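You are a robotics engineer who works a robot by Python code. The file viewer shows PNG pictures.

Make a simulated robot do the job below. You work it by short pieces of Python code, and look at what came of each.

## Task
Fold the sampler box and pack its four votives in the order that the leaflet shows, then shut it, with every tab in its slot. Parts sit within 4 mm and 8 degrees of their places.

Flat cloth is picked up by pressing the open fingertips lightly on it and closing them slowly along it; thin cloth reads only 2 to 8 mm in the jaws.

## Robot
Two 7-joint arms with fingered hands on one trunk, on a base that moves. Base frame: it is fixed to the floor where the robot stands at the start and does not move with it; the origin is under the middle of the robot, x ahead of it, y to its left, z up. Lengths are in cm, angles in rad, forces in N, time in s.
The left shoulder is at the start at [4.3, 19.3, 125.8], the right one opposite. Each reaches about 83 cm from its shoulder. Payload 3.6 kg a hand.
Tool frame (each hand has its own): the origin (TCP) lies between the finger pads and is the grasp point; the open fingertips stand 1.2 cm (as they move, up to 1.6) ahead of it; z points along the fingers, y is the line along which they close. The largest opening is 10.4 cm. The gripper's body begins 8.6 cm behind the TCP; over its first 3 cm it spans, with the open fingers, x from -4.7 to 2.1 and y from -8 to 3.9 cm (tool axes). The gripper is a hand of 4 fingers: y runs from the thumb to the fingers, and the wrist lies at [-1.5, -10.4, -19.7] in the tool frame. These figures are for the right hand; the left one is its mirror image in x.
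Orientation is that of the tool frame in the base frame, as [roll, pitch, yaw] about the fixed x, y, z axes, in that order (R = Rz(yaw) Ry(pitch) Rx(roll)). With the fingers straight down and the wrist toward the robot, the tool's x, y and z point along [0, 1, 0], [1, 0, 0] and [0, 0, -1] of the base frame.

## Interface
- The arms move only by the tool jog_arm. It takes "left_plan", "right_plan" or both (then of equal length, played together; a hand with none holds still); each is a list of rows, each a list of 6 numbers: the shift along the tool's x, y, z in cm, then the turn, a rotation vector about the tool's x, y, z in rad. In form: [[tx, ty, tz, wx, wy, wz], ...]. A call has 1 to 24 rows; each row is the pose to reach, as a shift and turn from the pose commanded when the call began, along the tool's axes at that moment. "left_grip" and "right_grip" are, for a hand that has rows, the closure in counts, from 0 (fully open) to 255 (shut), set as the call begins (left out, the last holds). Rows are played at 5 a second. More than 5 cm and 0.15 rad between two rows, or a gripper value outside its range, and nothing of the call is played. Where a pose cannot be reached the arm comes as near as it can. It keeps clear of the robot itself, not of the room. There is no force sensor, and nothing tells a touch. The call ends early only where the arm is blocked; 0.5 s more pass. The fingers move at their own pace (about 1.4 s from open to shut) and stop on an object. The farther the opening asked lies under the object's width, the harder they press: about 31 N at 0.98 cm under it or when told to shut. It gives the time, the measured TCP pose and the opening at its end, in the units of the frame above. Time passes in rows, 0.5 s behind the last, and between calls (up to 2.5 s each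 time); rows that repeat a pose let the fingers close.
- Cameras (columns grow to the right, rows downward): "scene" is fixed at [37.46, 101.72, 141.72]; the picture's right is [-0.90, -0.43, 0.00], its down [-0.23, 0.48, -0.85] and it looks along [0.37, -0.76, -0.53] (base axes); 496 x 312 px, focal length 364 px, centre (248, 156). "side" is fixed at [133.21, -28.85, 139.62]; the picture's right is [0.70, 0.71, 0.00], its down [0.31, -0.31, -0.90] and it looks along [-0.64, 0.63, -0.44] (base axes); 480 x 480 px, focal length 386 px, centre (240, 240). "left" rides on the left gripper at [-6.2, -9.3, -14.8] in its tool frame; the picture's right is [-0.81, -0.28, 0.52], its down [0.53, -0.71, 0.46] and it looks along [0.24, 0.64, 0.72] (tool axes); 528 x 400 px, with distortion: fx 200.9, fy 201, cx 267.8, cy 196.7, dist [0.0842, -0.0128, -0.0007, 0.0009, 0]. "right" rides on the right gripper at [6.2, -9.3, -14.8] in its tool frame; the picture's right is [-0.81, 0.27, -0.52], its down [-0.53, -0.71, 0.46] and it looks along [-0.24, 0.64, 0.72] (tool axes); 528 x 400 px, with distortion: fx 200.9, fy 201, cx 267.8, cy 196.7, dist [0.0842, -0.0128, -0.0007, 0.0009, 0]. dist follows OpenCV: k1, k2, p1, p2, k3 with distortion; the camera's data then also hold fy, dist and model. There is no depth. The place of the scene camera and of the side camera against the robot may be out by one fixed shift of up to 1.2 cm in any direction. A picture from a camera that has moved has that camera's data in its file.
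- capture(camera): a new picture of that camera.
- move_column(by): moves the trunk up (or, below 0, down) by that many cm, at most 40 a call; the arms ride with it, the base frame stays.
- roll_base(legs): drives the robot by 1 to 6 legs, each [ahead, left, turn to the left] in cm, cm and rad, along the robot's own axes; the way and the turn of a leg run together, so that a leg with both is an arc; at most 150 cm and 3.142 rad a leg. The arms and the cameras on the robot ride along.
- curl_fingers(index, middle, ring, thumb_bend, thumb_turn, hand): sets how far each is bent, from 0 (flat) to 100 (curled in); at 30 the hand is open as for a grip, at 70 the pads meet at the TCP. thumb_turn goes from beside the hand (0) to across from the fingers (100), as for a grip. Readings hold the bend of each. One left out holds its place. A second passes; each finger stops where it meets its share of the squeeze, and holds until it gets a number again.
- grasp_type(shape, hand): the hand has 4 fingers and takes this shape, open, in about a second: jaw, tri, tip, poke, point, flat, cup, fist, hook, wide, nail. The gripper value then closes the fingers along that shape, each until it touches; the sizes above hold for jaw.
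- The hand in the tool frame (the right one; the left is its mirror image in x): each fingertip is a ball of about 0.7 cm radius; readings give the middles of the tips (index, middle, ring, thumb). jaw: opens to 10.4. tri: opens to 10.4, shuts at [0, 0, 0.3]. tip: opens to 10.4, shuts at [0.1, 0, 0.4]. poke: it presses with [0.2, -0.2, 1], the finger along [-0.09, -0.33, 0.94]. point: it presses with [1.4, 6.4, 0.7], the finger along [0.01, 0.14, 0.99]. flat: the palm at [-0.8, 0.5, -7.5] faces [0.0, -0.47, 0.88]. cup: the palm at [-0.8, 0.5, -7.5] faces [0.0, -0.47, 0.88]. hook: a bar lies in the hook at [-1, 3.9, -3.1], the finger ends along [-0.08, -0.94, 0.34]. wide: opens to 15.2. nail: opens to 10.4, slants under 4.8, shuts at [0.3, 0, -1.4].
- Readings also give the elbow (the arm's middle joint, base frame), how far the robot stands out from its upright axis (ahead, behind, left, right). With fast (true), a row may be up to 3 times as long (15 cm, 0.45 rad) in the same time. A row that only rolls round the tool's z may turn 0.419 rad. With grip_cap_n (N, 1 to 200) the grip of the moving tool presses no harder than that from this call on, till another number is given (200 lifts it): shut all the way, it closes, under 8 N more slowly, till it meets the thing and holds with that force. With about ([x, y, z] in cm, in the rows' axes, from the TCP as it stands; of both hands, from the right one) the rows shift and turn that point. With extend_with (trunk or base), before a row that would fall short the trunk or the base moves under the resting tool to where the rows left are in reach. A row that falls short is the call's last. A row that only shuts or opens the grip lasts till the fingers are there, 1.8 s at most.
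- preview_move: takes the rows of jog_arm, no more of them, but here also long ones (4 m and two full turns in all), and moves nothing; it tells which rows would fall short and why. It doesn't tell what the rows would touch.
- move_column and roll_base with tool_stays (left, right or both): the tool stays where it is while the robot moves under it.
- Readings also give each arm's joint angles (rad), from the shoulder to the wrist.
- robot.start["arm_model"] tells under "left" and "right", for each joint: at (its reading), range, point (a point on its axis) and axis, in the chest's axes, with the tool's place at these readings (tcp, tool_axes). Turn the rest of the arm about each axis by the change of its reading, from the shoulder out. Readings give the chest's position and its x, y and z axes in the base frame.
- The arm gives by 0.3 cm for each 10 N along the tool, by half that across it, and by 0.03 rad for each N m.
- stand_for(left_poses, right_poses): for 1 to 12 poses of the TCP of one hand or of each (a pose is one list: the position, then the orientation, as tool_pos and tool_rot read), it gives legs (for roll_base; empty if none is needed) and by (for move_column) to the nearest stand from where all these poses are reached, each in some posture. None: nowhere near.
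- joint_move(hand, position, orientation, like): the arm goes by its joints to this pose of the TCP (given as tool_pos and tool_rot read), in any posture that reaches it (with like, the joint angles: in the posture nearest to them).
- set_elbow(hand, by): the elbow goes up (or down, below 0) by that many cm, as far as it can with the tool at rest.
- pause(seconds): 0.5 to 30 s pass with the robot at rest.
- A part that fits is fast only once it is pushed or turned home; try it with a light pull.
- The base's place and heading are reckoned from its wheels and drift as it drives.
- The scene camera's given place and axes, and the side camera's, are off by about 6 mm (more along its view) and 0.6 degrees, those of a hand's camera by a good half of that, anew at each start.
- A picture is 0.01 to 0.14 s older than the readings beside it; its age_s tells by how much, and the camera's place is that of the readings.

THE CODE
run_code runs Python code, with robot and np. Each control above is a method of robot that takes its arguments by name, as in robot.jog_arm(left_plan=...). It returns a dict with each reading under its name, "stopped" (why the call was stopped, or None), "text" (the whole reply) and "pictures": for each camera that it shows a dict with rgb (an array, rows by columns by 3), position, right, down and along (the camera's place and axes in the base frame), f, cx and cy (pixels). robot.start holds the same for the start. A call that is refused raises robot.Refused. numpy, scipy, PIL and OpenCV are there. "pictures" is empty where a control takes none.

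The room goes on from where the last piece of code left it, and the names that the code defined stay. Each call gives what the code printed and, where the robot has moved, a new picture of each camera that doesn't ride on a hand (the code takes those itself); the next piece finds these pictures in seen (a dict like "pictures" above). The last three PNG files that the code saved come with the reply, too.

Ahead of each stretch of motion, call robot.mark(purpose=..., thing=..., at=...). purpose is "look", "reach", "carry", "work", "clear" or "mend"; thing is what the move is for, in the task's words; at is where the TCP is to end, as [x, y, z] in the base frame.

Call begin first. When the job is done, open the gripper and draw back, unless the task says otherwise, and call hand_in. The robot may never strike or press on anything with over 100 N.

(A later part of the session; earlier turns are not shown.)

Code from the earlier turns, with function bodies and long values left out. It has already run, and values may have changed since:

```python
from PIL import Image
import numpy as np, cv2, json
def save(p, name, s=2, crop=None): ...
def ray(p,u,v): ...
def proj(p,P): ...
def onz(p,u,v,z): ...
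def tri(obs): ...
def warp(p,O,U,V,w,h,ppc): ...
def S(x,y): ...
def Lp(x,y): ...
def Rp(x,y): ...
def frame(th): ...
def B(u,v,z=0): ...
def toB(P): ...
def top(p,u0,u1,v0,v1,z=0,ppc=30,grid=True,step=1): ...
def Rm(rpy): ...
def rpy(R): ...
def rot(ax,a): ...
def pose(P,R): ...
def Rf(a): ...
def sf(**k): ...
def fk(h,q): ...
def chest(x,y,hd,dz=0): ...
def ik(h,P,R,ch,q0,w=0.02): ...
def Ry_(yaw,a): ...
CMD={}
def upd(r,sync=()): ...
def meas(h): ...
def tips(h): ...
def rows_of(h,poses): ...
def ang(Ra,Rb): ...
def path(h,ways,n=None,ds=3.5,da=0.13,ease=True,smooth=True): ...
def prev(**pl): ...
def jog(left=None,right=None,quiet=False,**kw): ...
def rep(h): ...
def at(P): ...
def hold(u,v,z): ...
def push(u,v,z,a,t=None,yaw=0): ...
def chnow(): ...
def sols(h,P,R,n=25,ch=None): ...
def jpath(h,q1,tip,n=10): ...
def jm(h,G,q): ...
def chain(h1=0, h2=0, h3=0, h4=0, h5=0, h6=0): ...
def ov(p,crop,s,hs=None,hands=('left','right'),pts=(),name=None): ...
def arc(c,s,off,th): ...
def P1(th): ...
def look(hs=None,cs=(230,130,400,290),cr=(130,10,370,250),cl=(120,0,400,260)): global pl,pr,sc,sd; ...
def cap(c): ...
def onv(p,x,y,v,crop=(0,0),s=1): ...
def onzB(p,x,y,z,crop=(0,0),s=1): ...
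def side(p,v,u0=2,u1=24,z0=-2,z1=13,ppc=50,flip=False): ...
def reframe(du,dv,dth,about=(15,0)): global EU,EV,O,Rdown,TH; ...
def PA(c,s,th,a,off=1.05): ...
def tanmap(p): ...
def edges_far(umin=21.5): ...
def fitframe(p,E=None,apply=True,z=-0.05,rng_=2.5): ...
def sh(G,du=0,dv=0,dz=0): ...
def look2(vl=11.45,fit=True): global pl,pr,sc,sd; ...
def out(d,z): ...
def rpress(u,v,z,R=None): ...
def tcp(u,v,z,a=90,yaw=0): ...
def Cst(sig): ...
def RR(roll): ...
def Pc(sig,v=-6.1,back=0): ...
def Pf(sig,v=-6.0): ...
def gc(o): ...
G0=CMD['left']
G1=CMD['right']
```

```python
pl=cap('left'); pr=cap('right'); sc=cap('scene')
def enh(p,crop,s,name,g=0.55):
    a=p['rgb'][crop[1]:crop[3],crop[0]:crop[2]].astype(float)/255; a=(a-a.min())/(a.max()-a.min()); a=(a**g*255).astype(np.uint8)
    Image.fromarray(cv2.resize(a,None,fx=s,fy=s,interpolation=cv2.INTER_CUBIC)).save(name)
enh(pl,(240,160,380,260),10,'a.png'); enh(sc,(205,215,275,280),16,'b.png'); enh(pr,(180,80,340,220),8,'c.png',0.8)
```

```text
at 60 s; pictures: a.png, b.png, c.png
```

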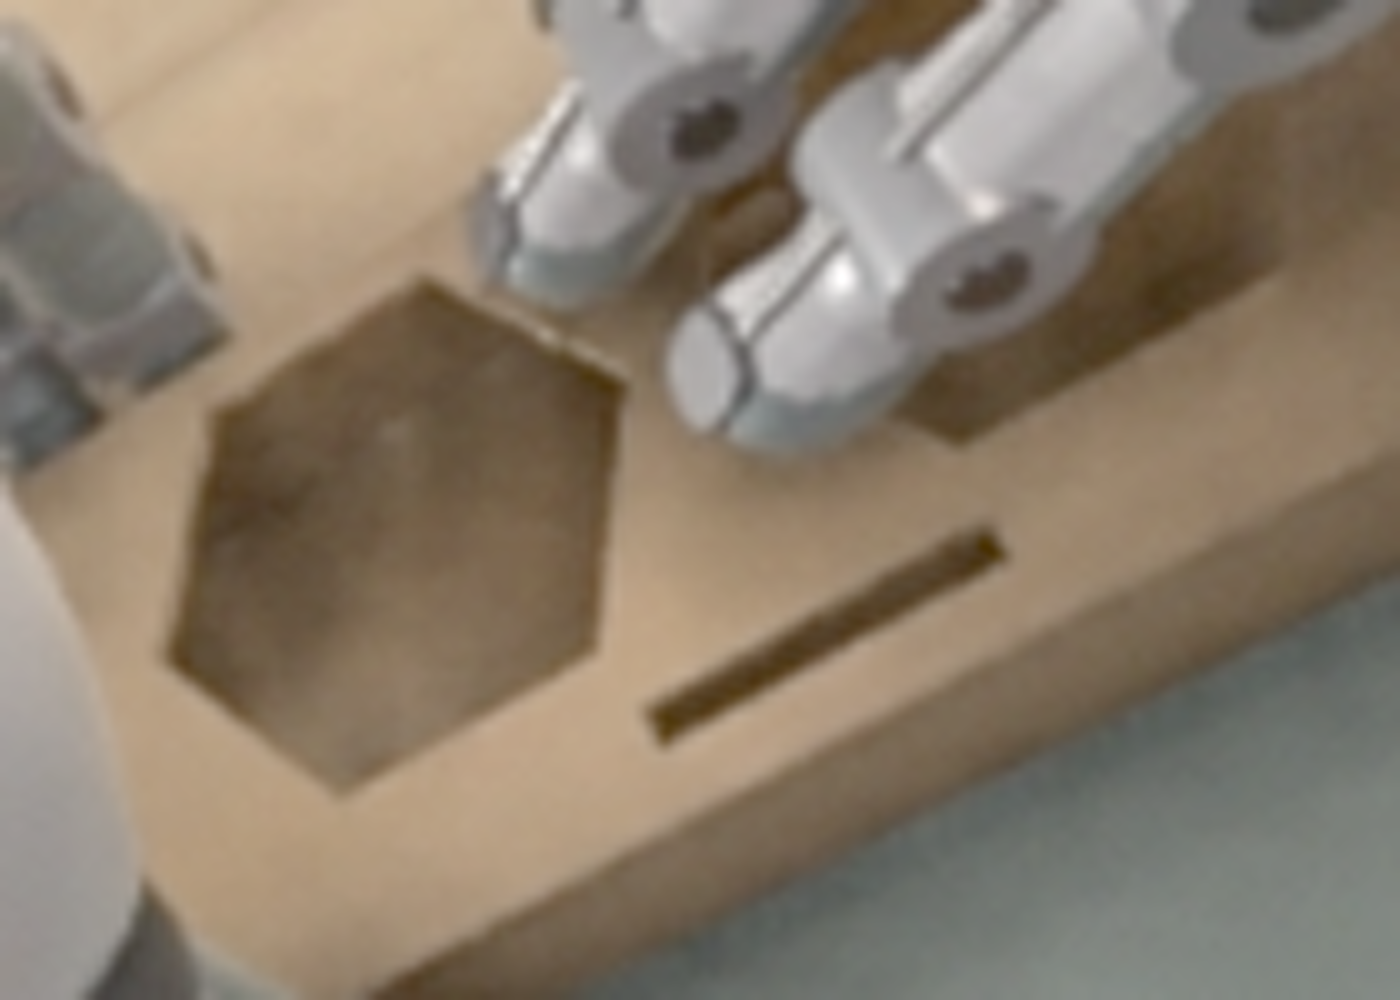

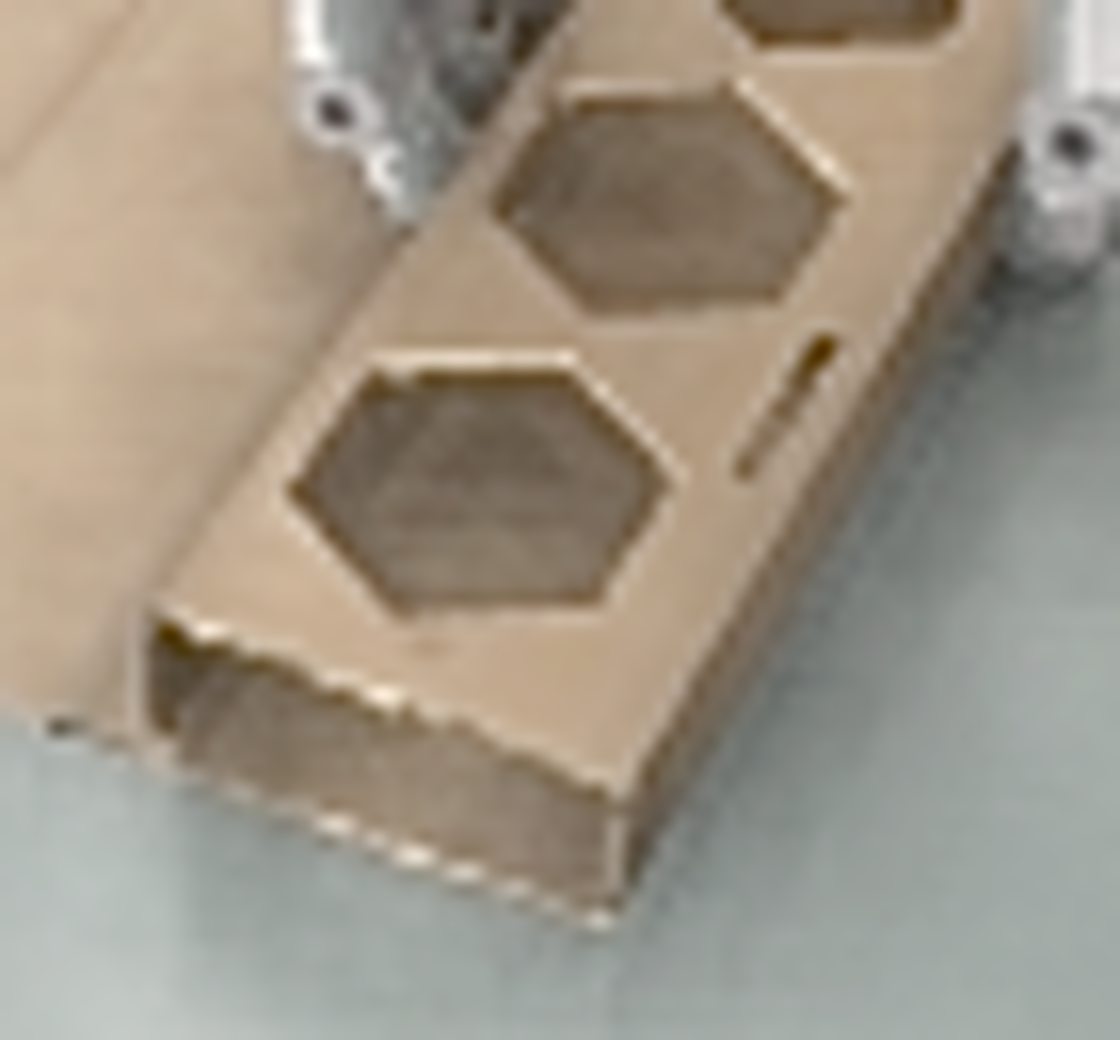

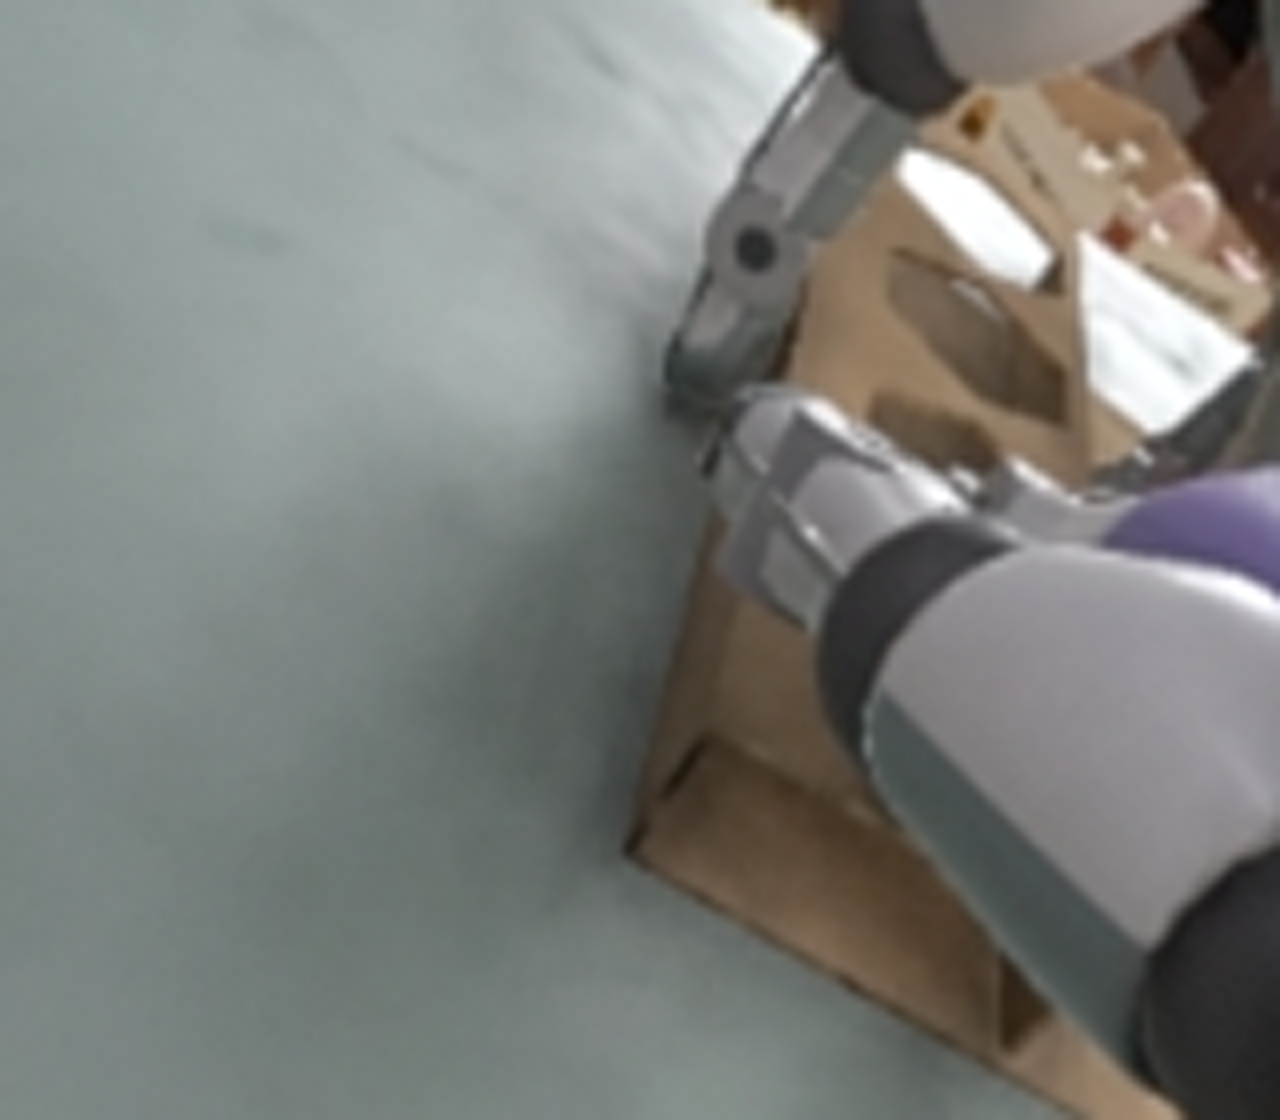

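```python
def ends(name='a.png'):
    A=side(pr,-11.45,u0=9,u1=19,z0=-1,z1=4,ppc=120); Bq=side(sc,11.45,u0=9,u1=19,z0=-1,z1=4,ppc=120)
    a=np.vstack([A,Bq]).astype(float)/255; Image.fromarray((np.clip(a*1.25,0,1)**0.75*255).astype(np.uint8)).save(name)
ends()
Image.fromarray((np.clip(np.hstack([top(pr,8,22,-14,-4,ppc=60),top(pl,8,22,-12,0,ppc=60)])/255*1.3,0,1)**0.7*255).astype(np.uint8)).save('b.png')
```

```text
at 60 s; pictures: a.png, b.png
```

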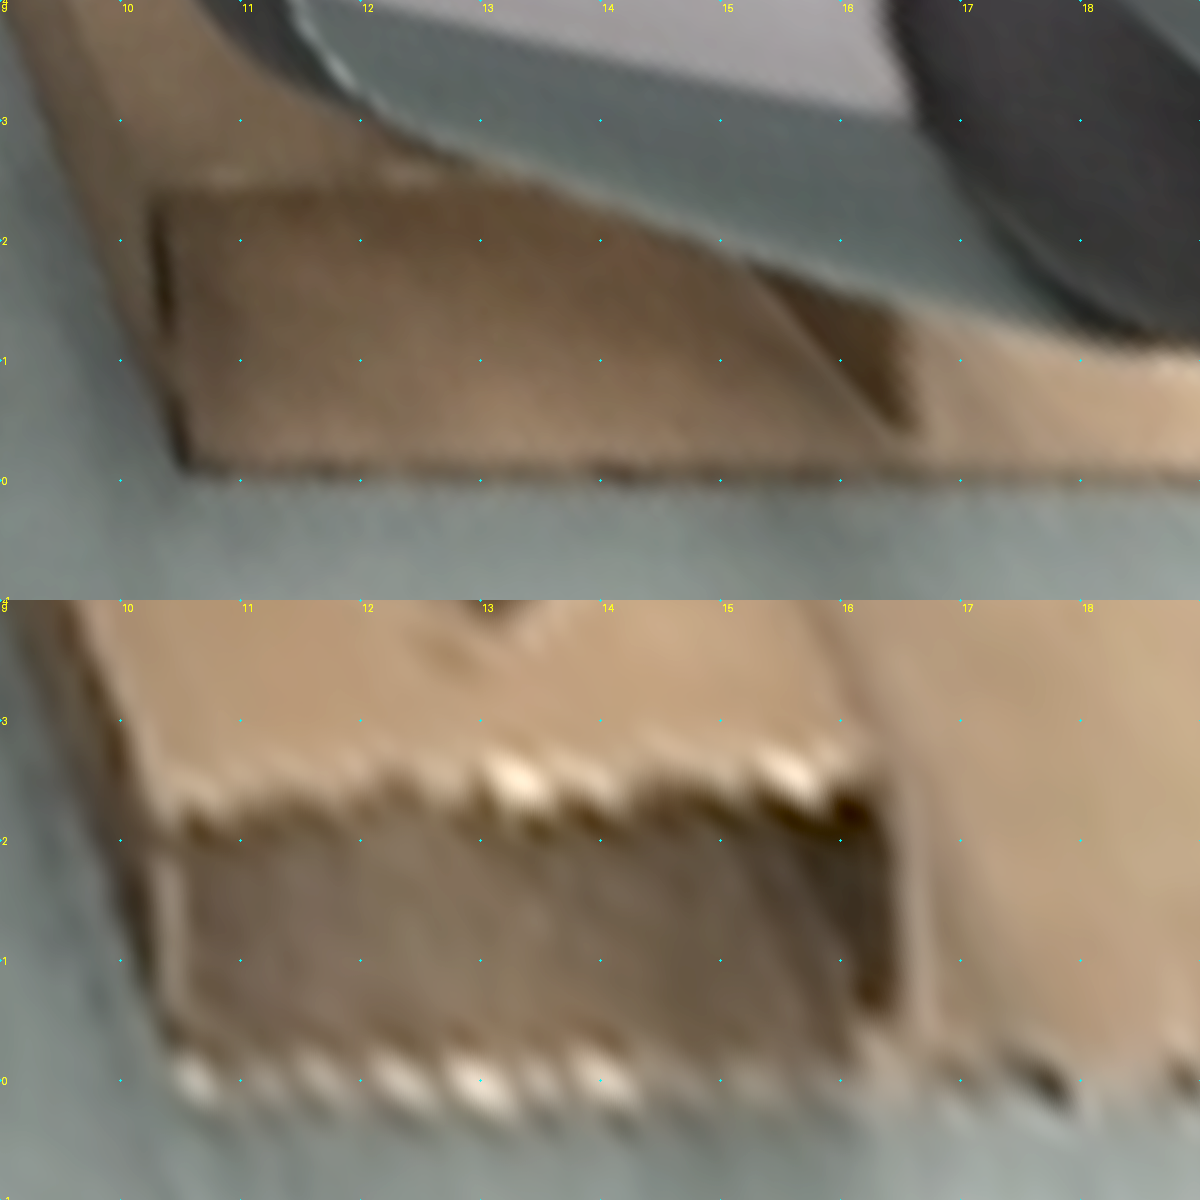

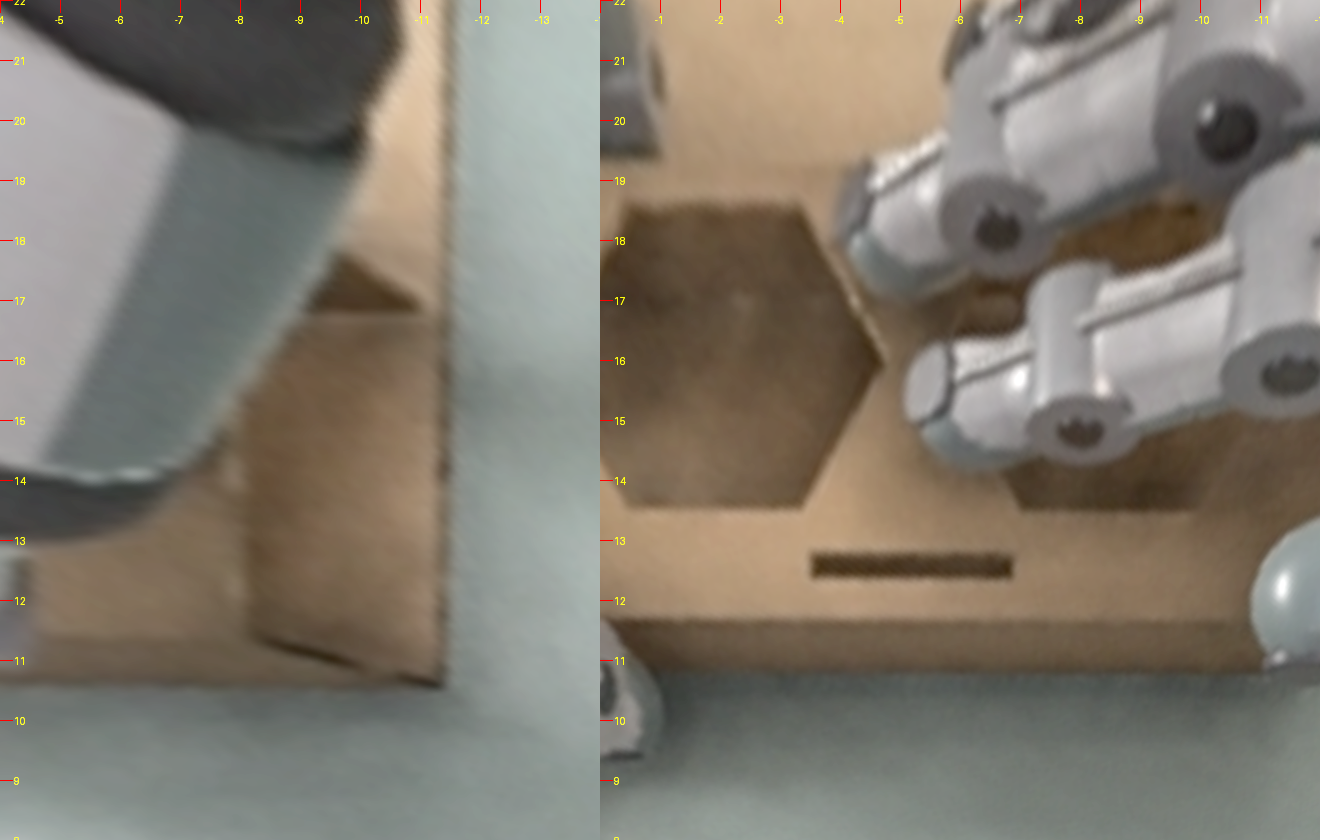

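```python
G0=CMD['left']; G1=CMD['right']
r=jog(left=[sh(G0,0.05,0,-0.05),sh(G0,0.1,0,-0.1)],right=[sh(G1,0.1,0,-0.3),sh(G1,0.2,0,-0.6)],quiet=True)
pl=cap('left'); pr=cap('right'); sc=cap('scene'); fitframe(sc); rep('left'); rep('right'); ends()
enh(pl,(240,160,380,260),8,'b.png')
```

```text
fit [ 0.03 -0.02  0.  ] -0.174
O [47.75 49.33 87.98] TH 0.027339982697487532
left t 60.9 tcpB [13.49 -0.73  1.33] err [ 0.05 -0.03  0.05] rot err [ 0.2 -0.1  0.2] open 6.2 bend [46.0, 46.0, 46.0, 46.0, 99.0]
   tipsB [[17.43, -1.3, 0.91], [17.31, 0.38, 0.97], [17.31, 2.03, 1.42], [9.69, -0.83, 0.98]] q [1.314, 0.093, -0.668, 0.745, 0.665, -0.953, -0.124]
right t 60.9 tcpB [ 12.88 -16.07  -0.72] err [0.05 0.07 0.6 ] rot err [ 1.6 -0.3  0.3] open 3.92 bend [0.0, 0.0, 0.0, 71.0, 0.0]
   tipsB [[12.63, -6.53, 3.26], [15.02, -5.65, 3.25], [17.06, -7.19, 3.0], [9.34, -10.69, 4.69]] q [1.372, 0.497, -1.293, 1.075, -1.497, 0.7, 2.433]
at 61 s; pictures: scene, side, a.png, b.png
```

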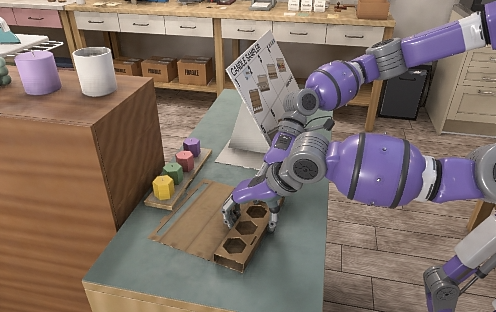

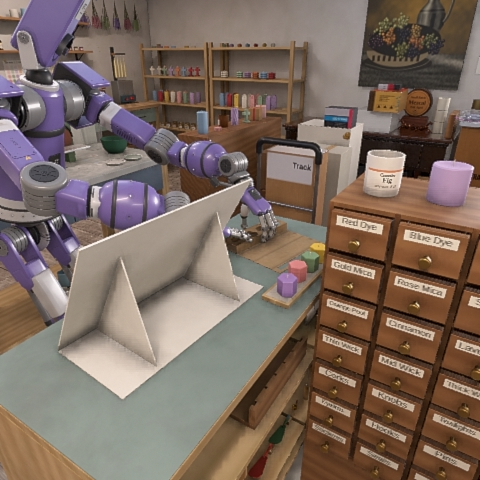

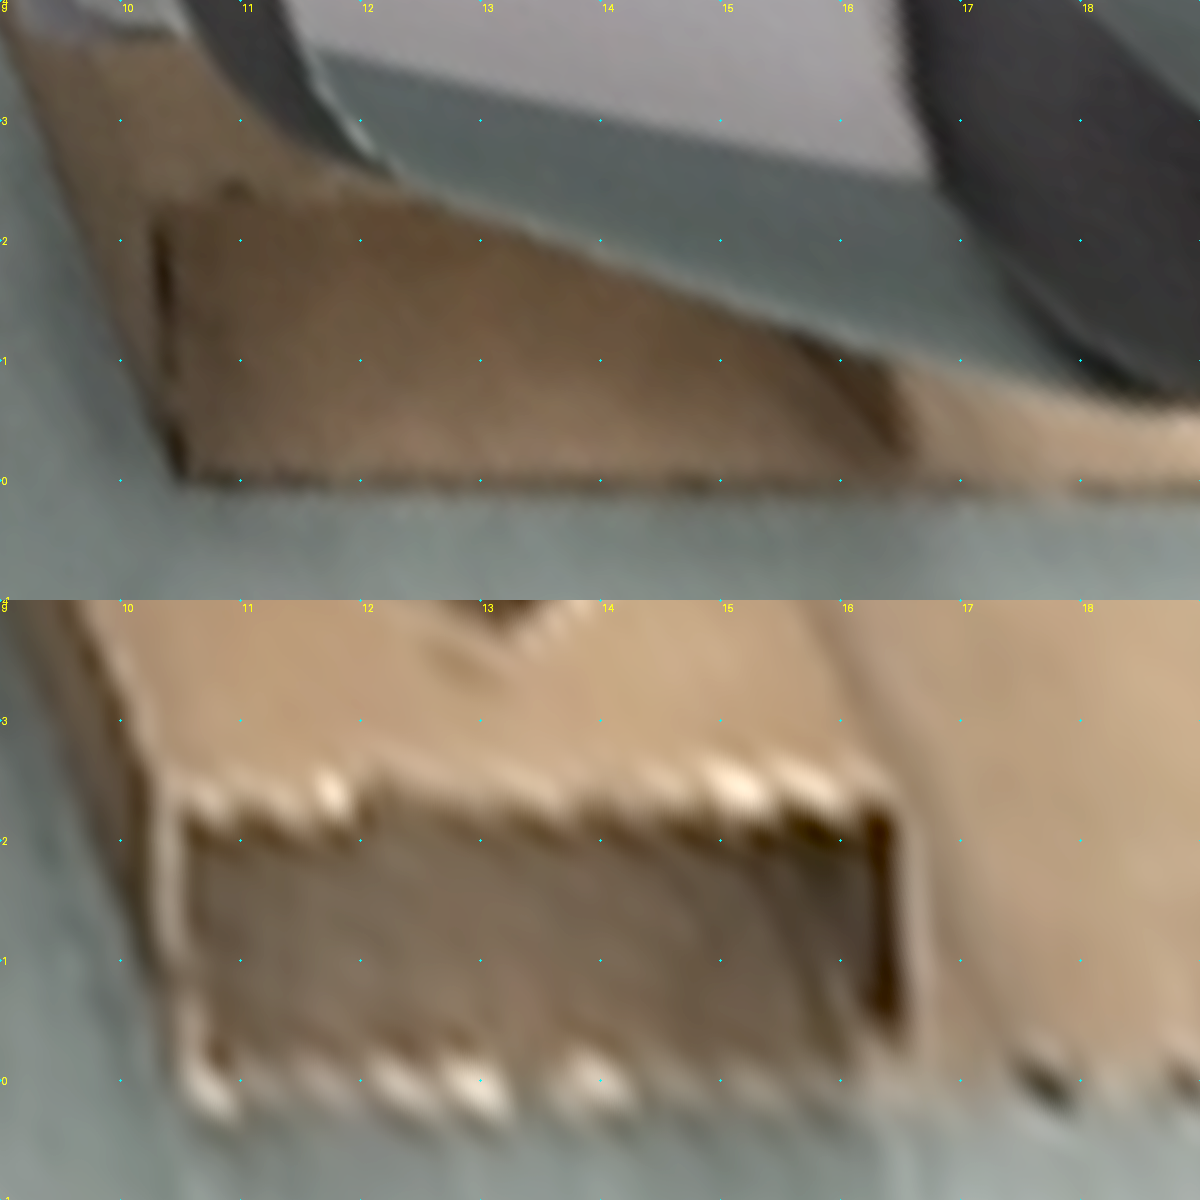

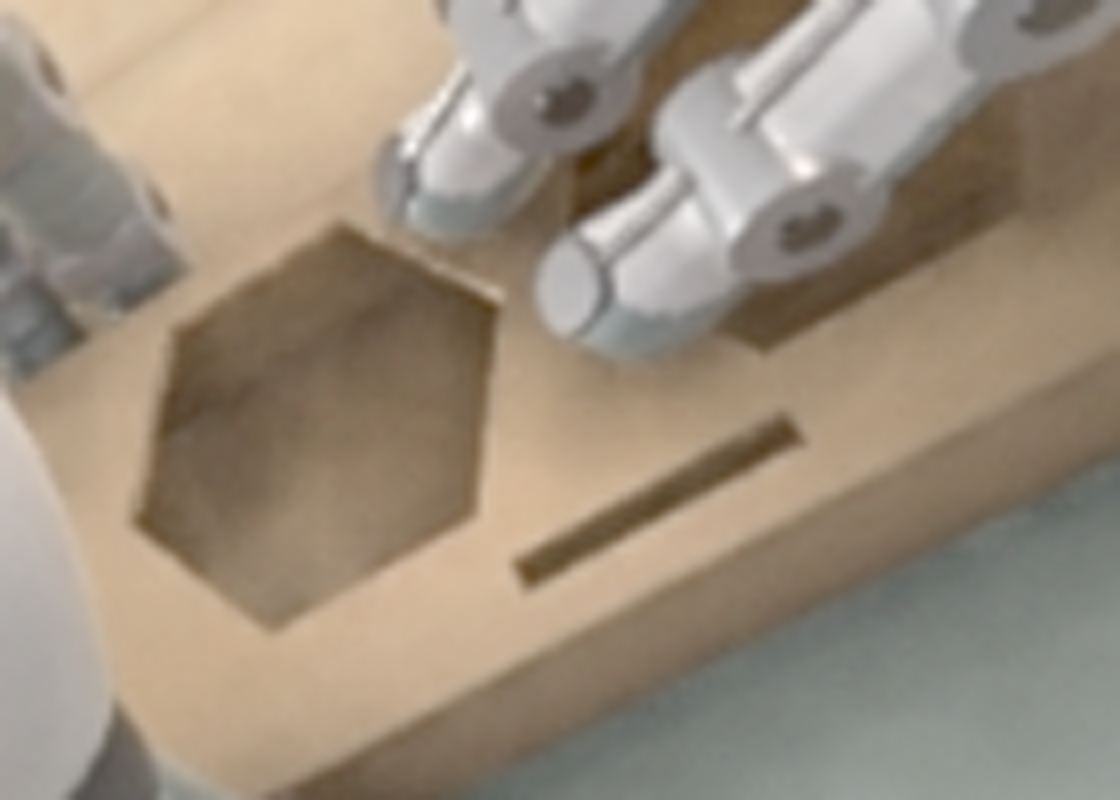

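```python
G0=CMD['left']
robot.mark(purpose='work',thing='sampler box leg tabs',at=at(B(10.5,4.2,5)))
r=jog(left=[sh(G0,0,0,0.2),sh(G0,0,0.2,1.2),sh(G0,-0.3,1.0,2.7),tcp(12.0,2.6,4.7,87),tcp(10.6,4.0,4.6,83)],left_grip=30,quiet=True)
pl=cap('left'); pr=cap('right'); sc=cap('scene'); fitframe(sc); rep('left'); rep('right'); ends()
enh(pl,(220,120,440,300),6,'b.png')
```

```text
fit [ 0.14 -0.1  -0.01] -0.174
O [47.89 49.53 87.98] TH 0.015194233709299825
left t 62.4 tcpB [10.51  3.81  4.69] err [ 0.1  -0.12  0.09] rot err [ 0.1 -0.   0. ] open 9.36 bend [35.0, 34.0, 35.0, 33.0, 97.0]
   tipsB [[15.85, 3.27, 4.89], [15.98, 5.04, 4.95], [15.83, 6.54, 5.32], [5.14, 3.77, 3.69]] q [1.199, 0.281, -0.59, 1.059, 0.728, -0.983, -0.15]
right t 62.4 tcpB [ 12.96 -16.11  -0.74] err [0.08 0.08 0.58] rot err [ 1.4 -0.3  0.2] open 3.97 bend [0.0, 0.0, 0.0, 71.0, 0.0]
   tipsB [[12.65, -6.7, 3.22], [14.99, -5.61, 3.27], [17.05, -7.17, 2.94], [9.37, -10.74, 4.65]] q [1.372, 0.497, -1.297, 1.075, -1.501, 0.7, 2.438]
at 62 s; pictures: scene, side, a.png, b.png
```

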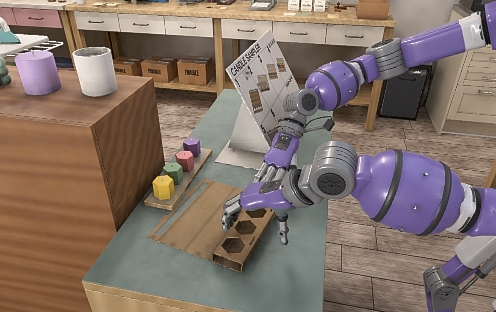

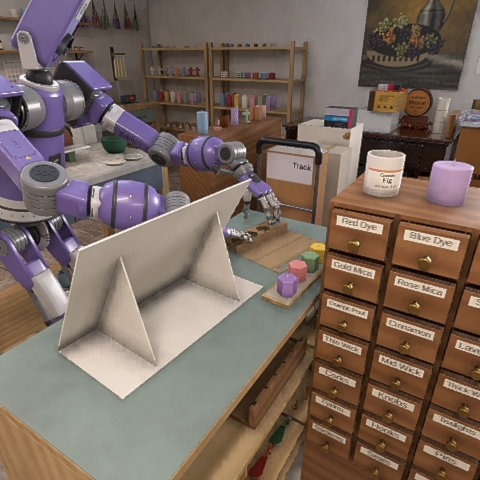

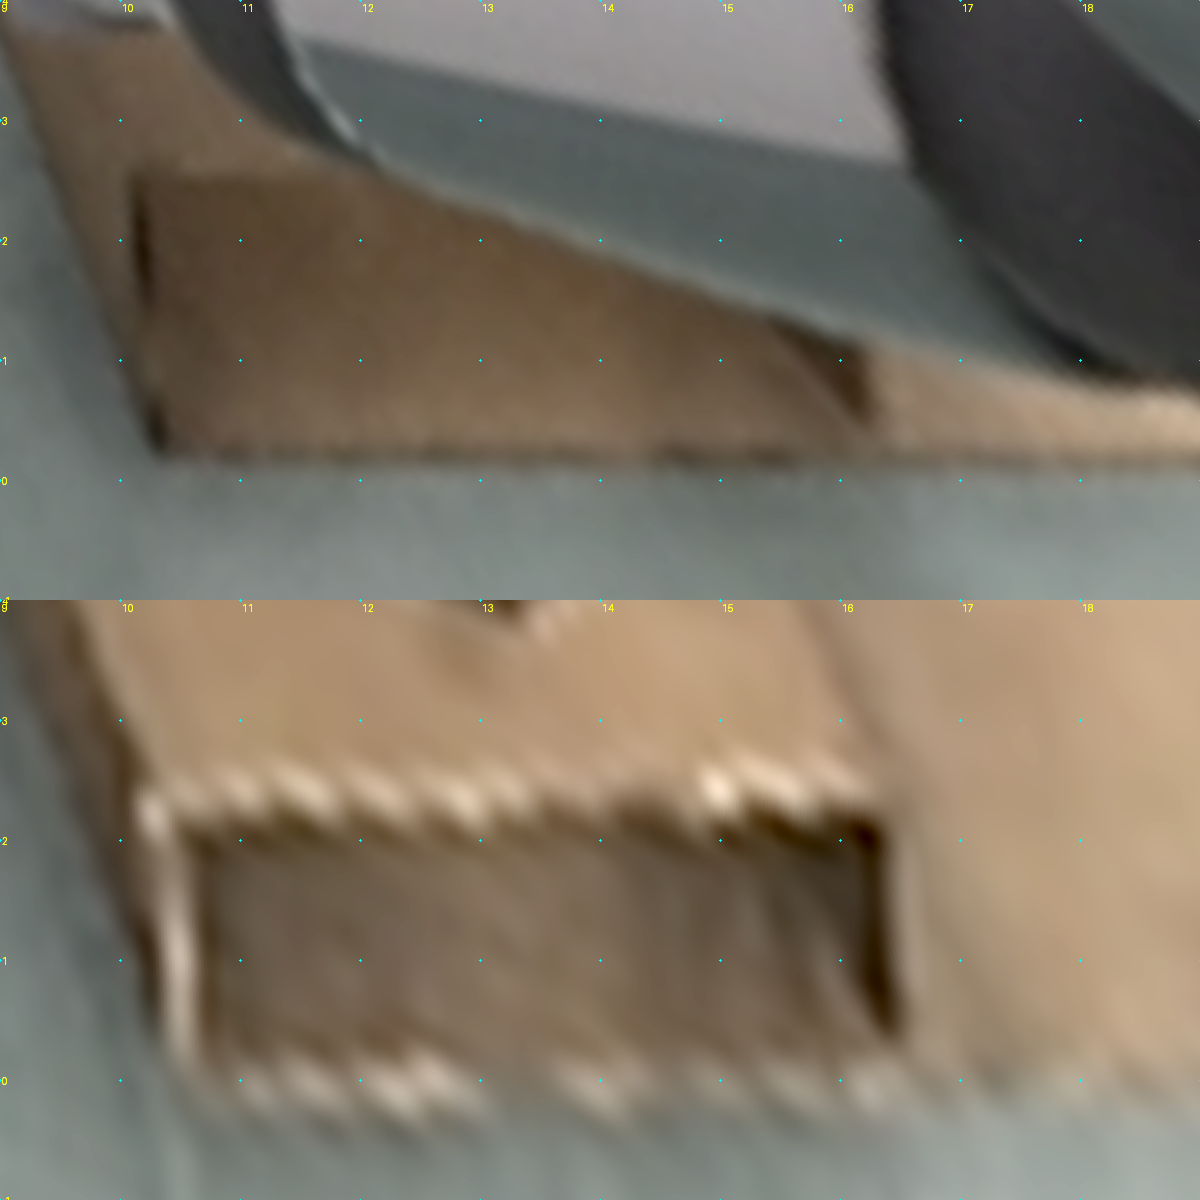

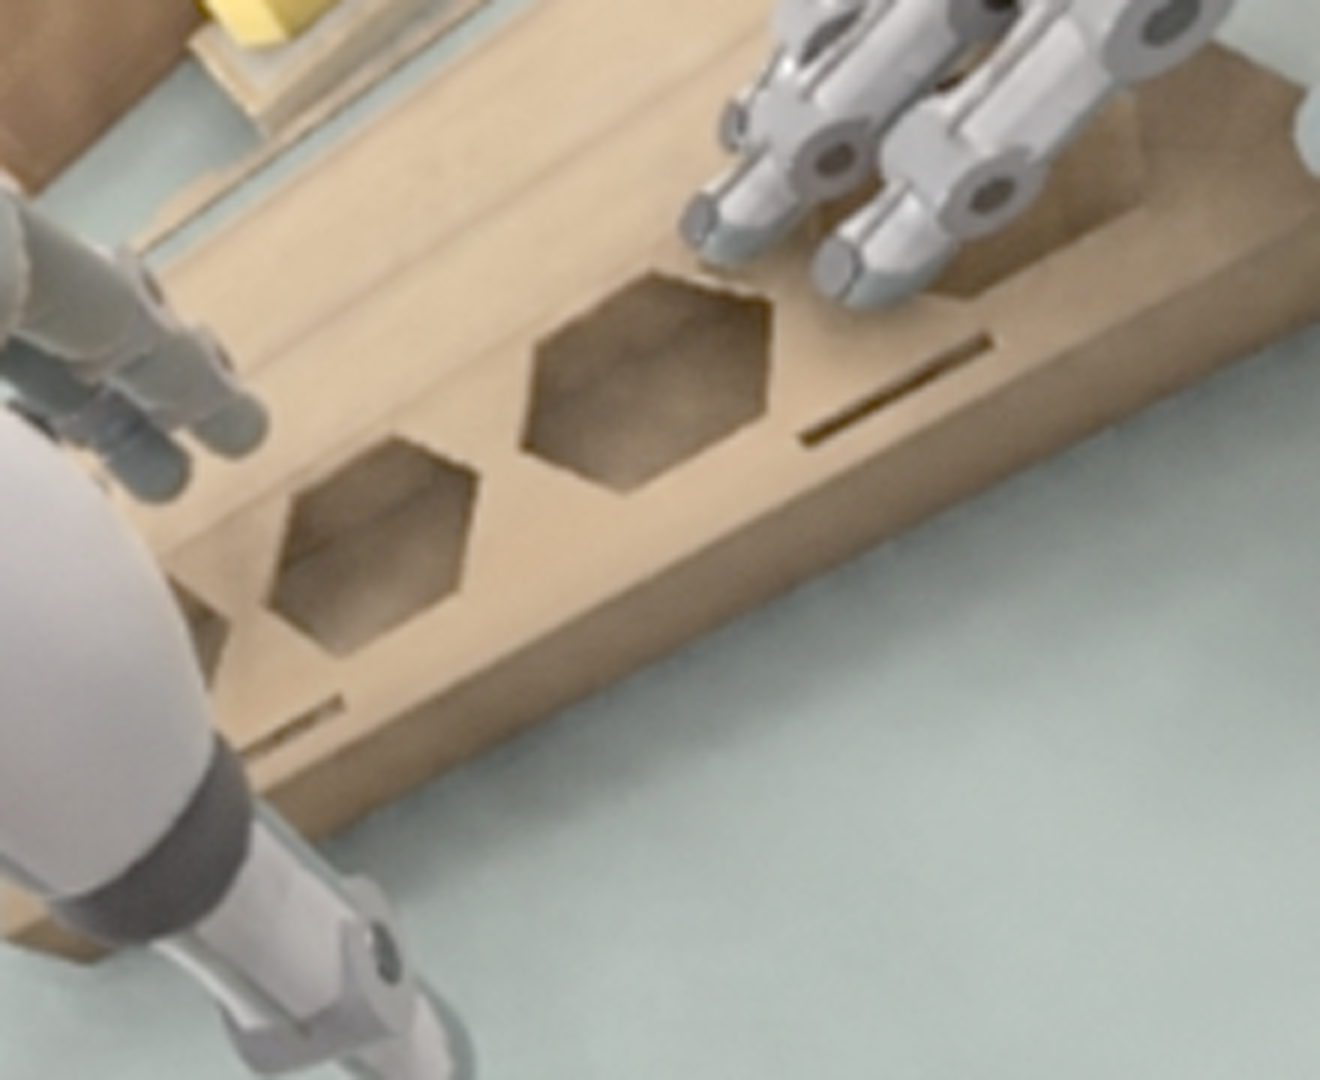

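```python
G0=CMD['left']; G1=CMD['right']
pl_=[sh(G0,-0.05,0.1,-0.9),sh(G0,-0.1,0.2,-1.6),sh(G0,-0.1,0.2,-2.1),sh(G0,-0.1,0.2,-2.25)]
robot.mark(purpose='work',thing='sampler box leg tabs',at=at(pl_[-1][0]))
r=jog(left=pl_)
pr=cap('right'); sc=cap('scene'); ends('c.png')
G0=CMD['left']
r=jog(left=[sh(G0,0,0,0.2),sh(G0,0,0,0.6),sh(G0,0,0,1.0),sh(G0,0,0,1.4)],right=[sh(G1,0,0,0.6),sh(G1,0,0,1.2),sh(G1,0,0,1.7),sh(G1,0,0,2.0)],quiet=True)
pl=cap('left'); pr=cap('right'); sc=cap('scene'); fitframe(sc); rep('left'); rep('right'); ends()
enh(pl,(220,120,440,300),6,'b.png')
```

```text
left t 63.7 tcpB [10.41  3.96  2.91] err [ 0.11 -0.17  0.56] rot err [ 0.2 -1.1  0.2] open 9.27 bend [35.0, 35.0, 35.0, 33.0, 97.0]
   tipsB [[15.75, 3.43, 3.21], [15.68, 5.1, 3.41], [15.71, 6.7, 3.65], [5.07, 3.91, 1.8]] q [1.173, 0.276, -0.586, 1.031, 0.731, -0.922, -0.176]
fit [-0.01 -0.04  0.  ] -0.174
O [47.88 49.39 87.98] TH 0.019142214277676473
left t 65.8 tcpB [10.65  4.21  3.73] err [ 0.32 -0.01 -0.02] rot err [-0.1  0.   0.2] open 9.43 bend [35.0, 34.0, 35.0, 33.0, 98.0]
   tipsB [[15.99, 3.66, 3.93], [15.95, 5.33, 3.94], [15.97, 6.93, 4.35], [5.28, 4.18, 2.73]] q [1.206, 0.288, -0.616, 1.031, 0.752, -0.951, -0.157]
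right t 65.8 tcpB [ 12.84 -16.1    0.7 ] err [ 0.02 -0.    0.02] rot err [ 0.  -0.1 -0.1] open 3.95 bend [0.0, 0.0, 0.0, 71.0, 0.0]
   tipsB [[12.63, -6.4, 4.54], [15.04, -5.75, 3.86], [17.04, -7.12, 4.15], [9.32, -10.57, 5.98]] q [1.412, 0.511, -1.316, 1.115, -1.532, 0.735, 2.517]
at 66 s; pictures: scene, side, c.png, a.png, b.png
```

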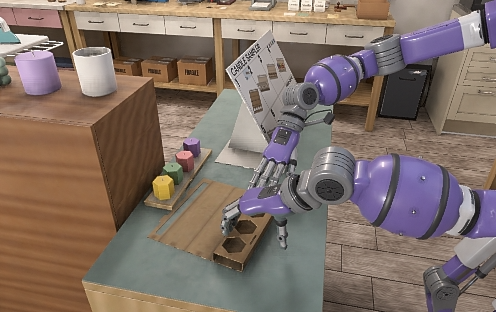

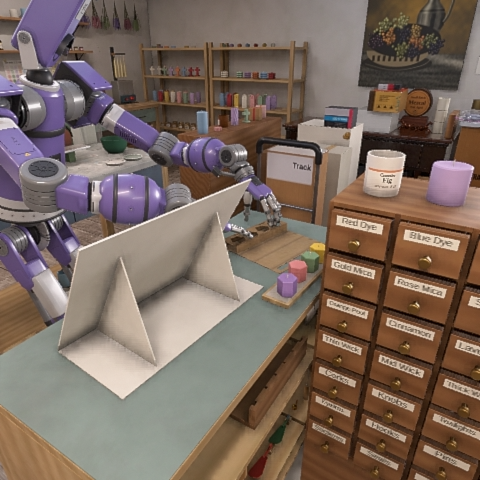

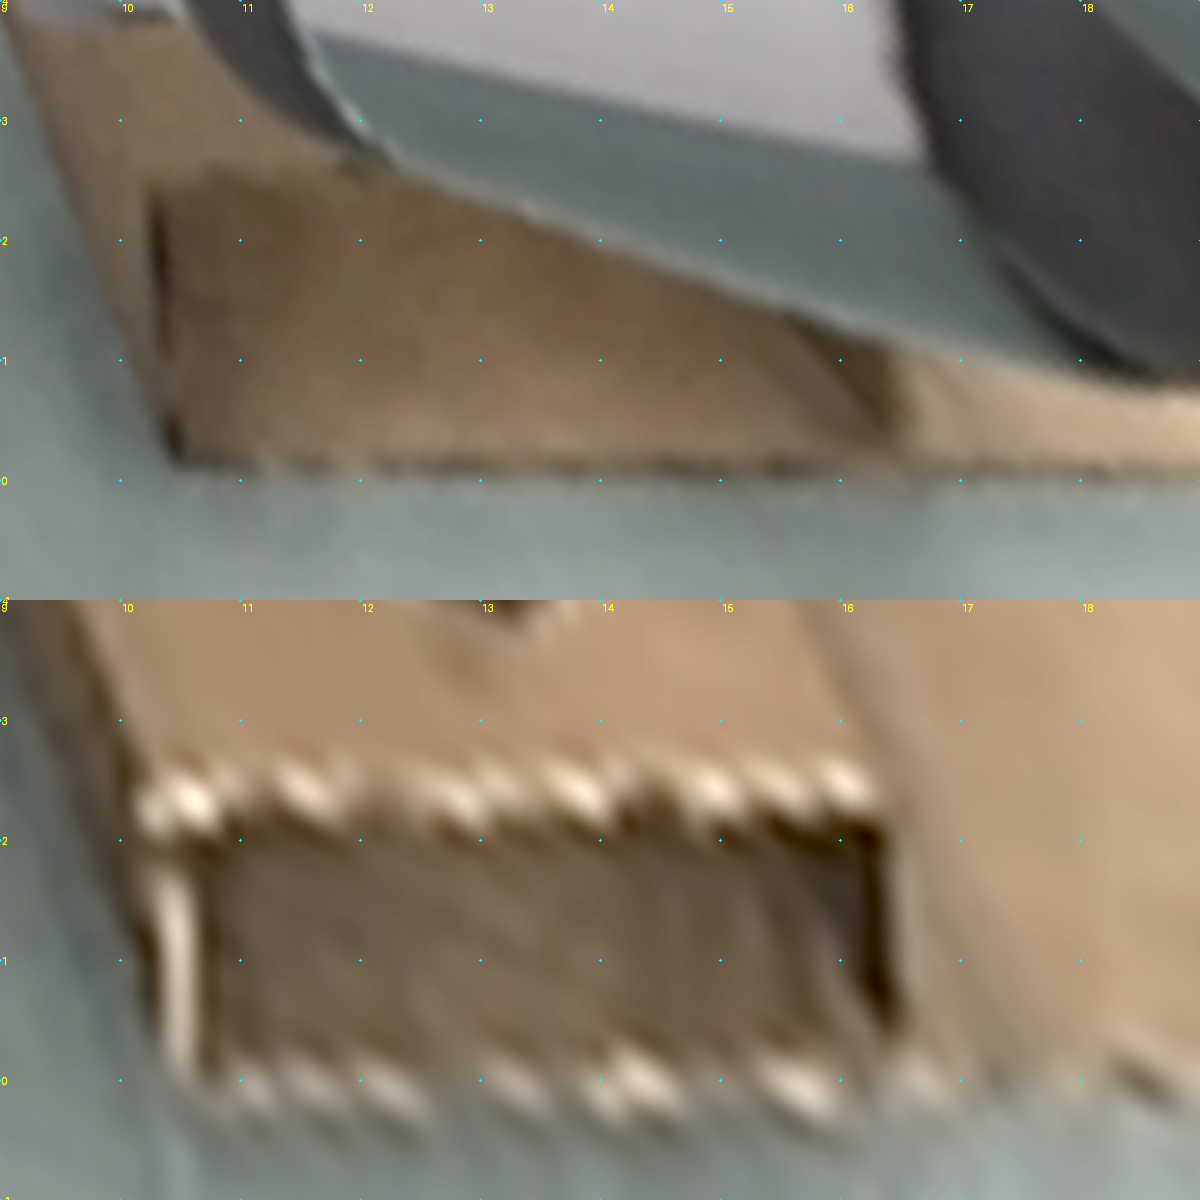

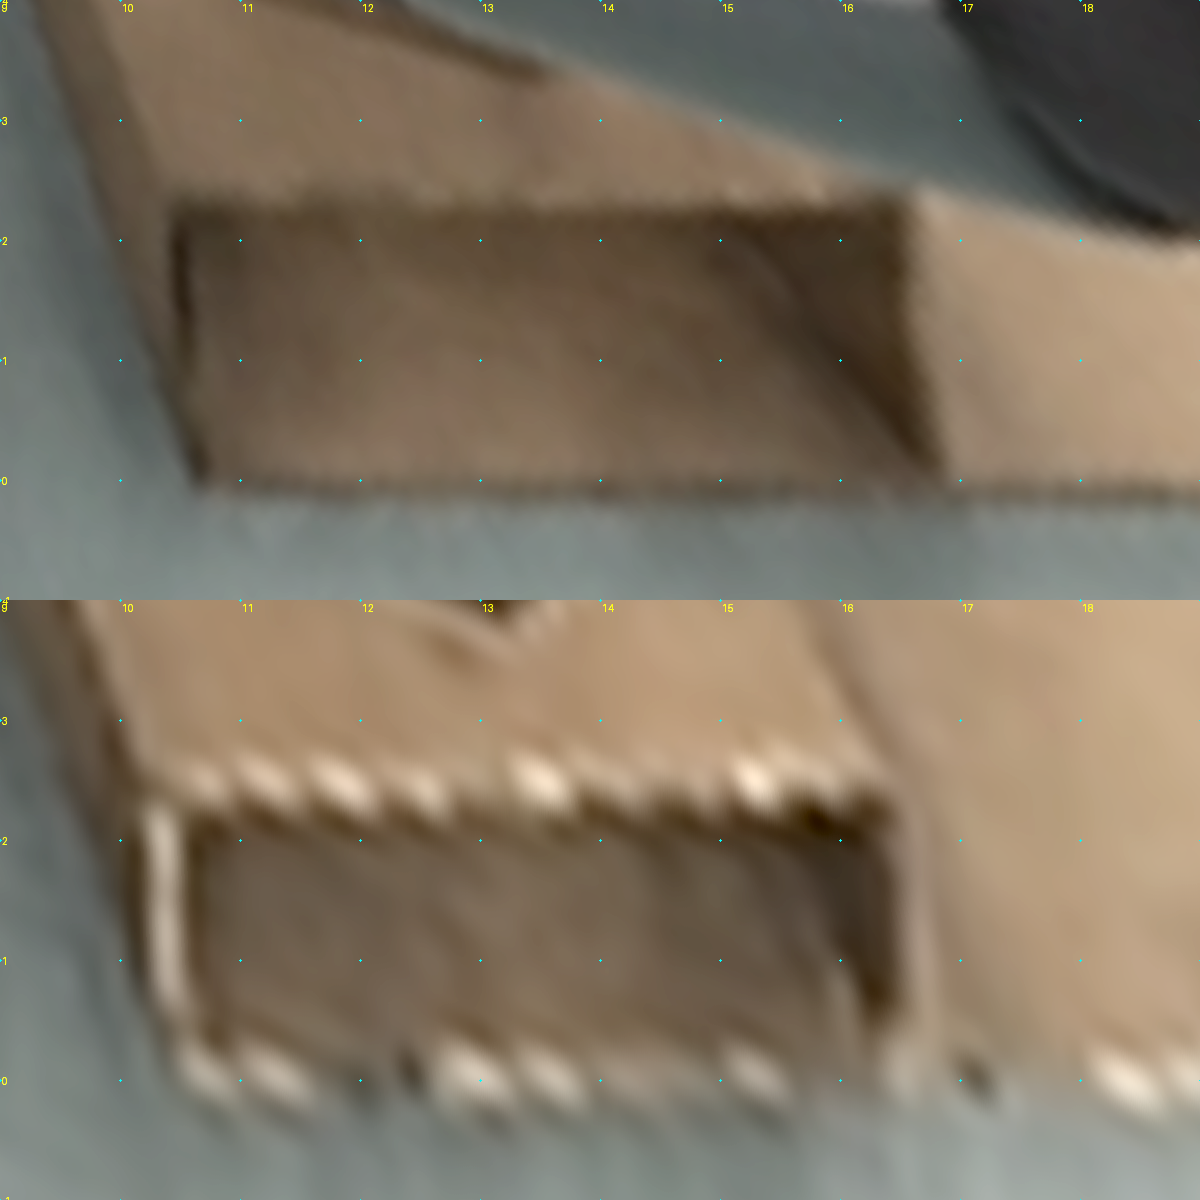

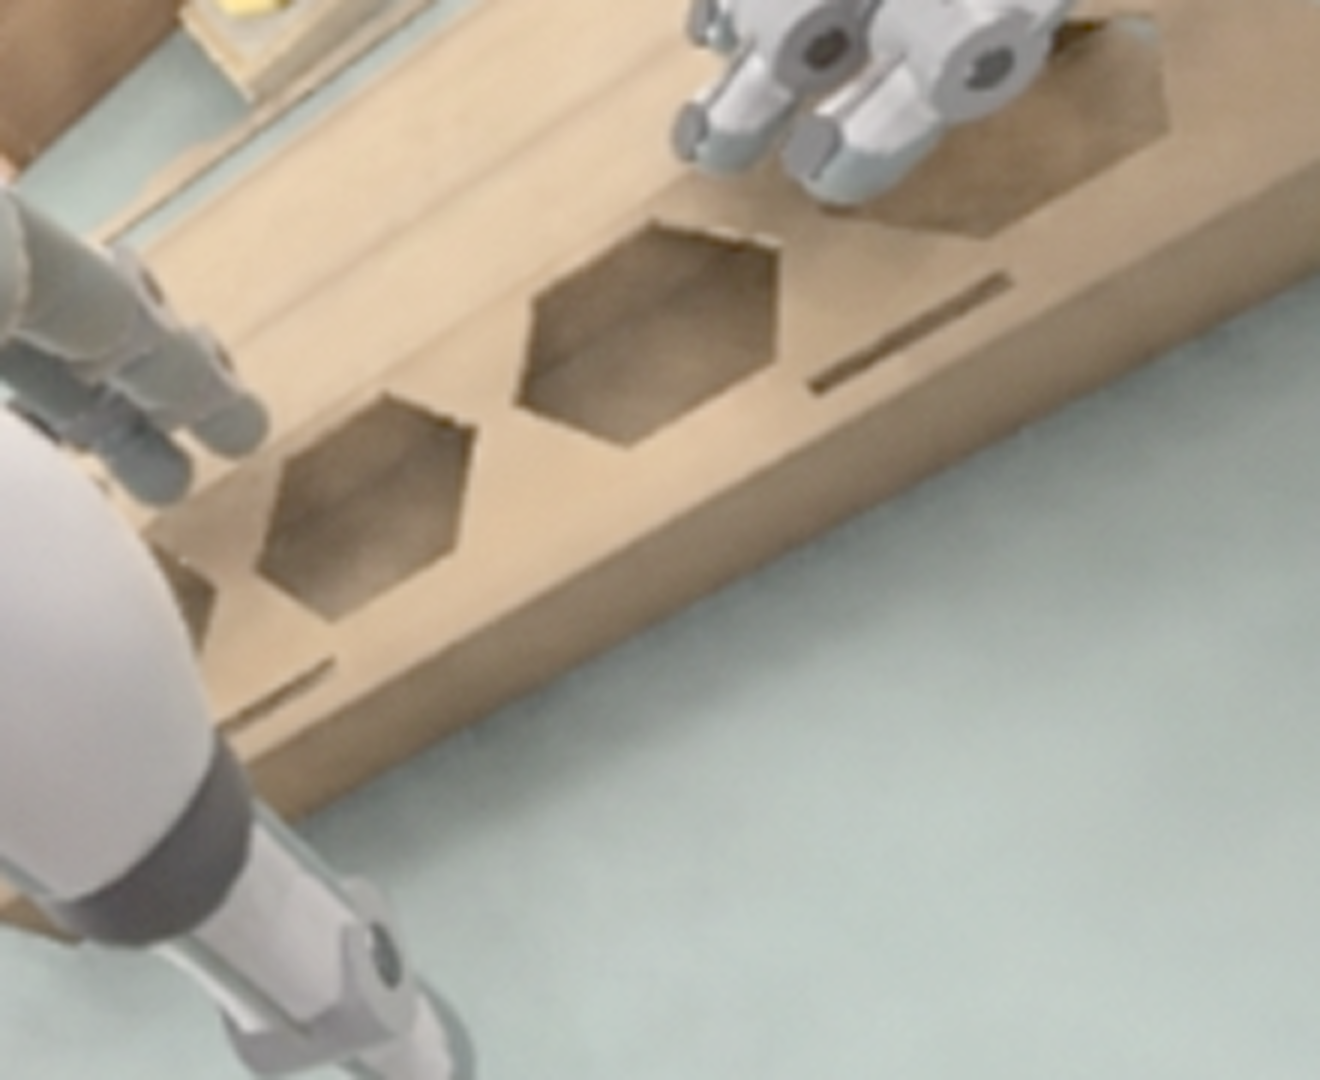

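```python
G0=CMD['left']; G1=CMD['right']
def dr(G,dz,d): return sh(G,-d,0.1*d,dz)
ds_=[0,0.4,1.4,2.8,4.3,5.7,6.8,7.3]
pl_=[dr(G0,-0.7,d) for d in ds_]; pr_=[dr(G1,-0.85,d) for d in ds_]
pl_+=[dr(G0,0.3,7.3),dr(G0,2.0,7.3)]; pr_+=[dr(G1,0.3,7.3),sh(dr(G1,2.0,7.3),0,-0.5,0)]
p=prev(left=pl_,right=pr_)
robot.mark(purpose='carry',thing='sampler box',at=at(pl_[-3][0]))
r=jog(left=pl_,right=pr_)
pl=cap('left'); pr=cap('right'); sc=cap('scene'); sd=cap('side')
reframe(-7.3,0.73,0); fitframe(sc); ends()
Image.fromarray(top(sc,6,46,-26,14,ppc=24)).save('b.png'); save(pl,'c.png',2)
```

```text
every row is in reach
left fingertips at the last pose, as now bent (base frame): [[56.1, 54.0, 94.0], [56.1, 55.7, 94.0], [56.1, 57.3, 94.4], [45.5, 54.3, 92.8]]
right fingertips at the last pose, as now bent (base frame): [[53.3, 43.2, 94.5], [55.6, 43.9, 93.9], [57.7, 42.7, 94.1], [50.1, 39.0, 95.9]]
left t 68.3 tcpB [3.07 5.   5.51] err [ 0.04  0.05 -0.24] rot err [-0.   0.1  0.2] open 9.36 bend [35.0, 35.0, 35.0, 33.0, 98.0]
   tipsB [[8.41, 4.45, 5.7], [8.37, 6.12, 5.72], [8.4, 7.72, 6.12], [-2.3, 4.97, 4.52]] q [1.025, 0.496, -0.555, 1.457, 0.766, -1.089, -0.031]
right t 68.3 tcpB [  5.67 -15.77   2.66] err [ 0.14  0.11 -0.02] rot err [ 0.  -0.1 -0.1] open 3.95 bend [0.0, 0.0, 0.0, 71.0, 0.0]
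   tipsB [[5.43, -6.29, 6.23], [7.65, -5.64, 5.7], [9.87, -6.78, 6.11], [2.15, -10.23, 7.94]] q [1.431, 0.635, -1.419, 1.522, -1.817, 0.684, 2.971]
fit [ 0.35 -0.89 -0.05] -0.193
O [40.94 50.43 87.98] TH -0.034279916180448664
at 68 s; pictures: scene, side, a.png, b.png, c.png
```

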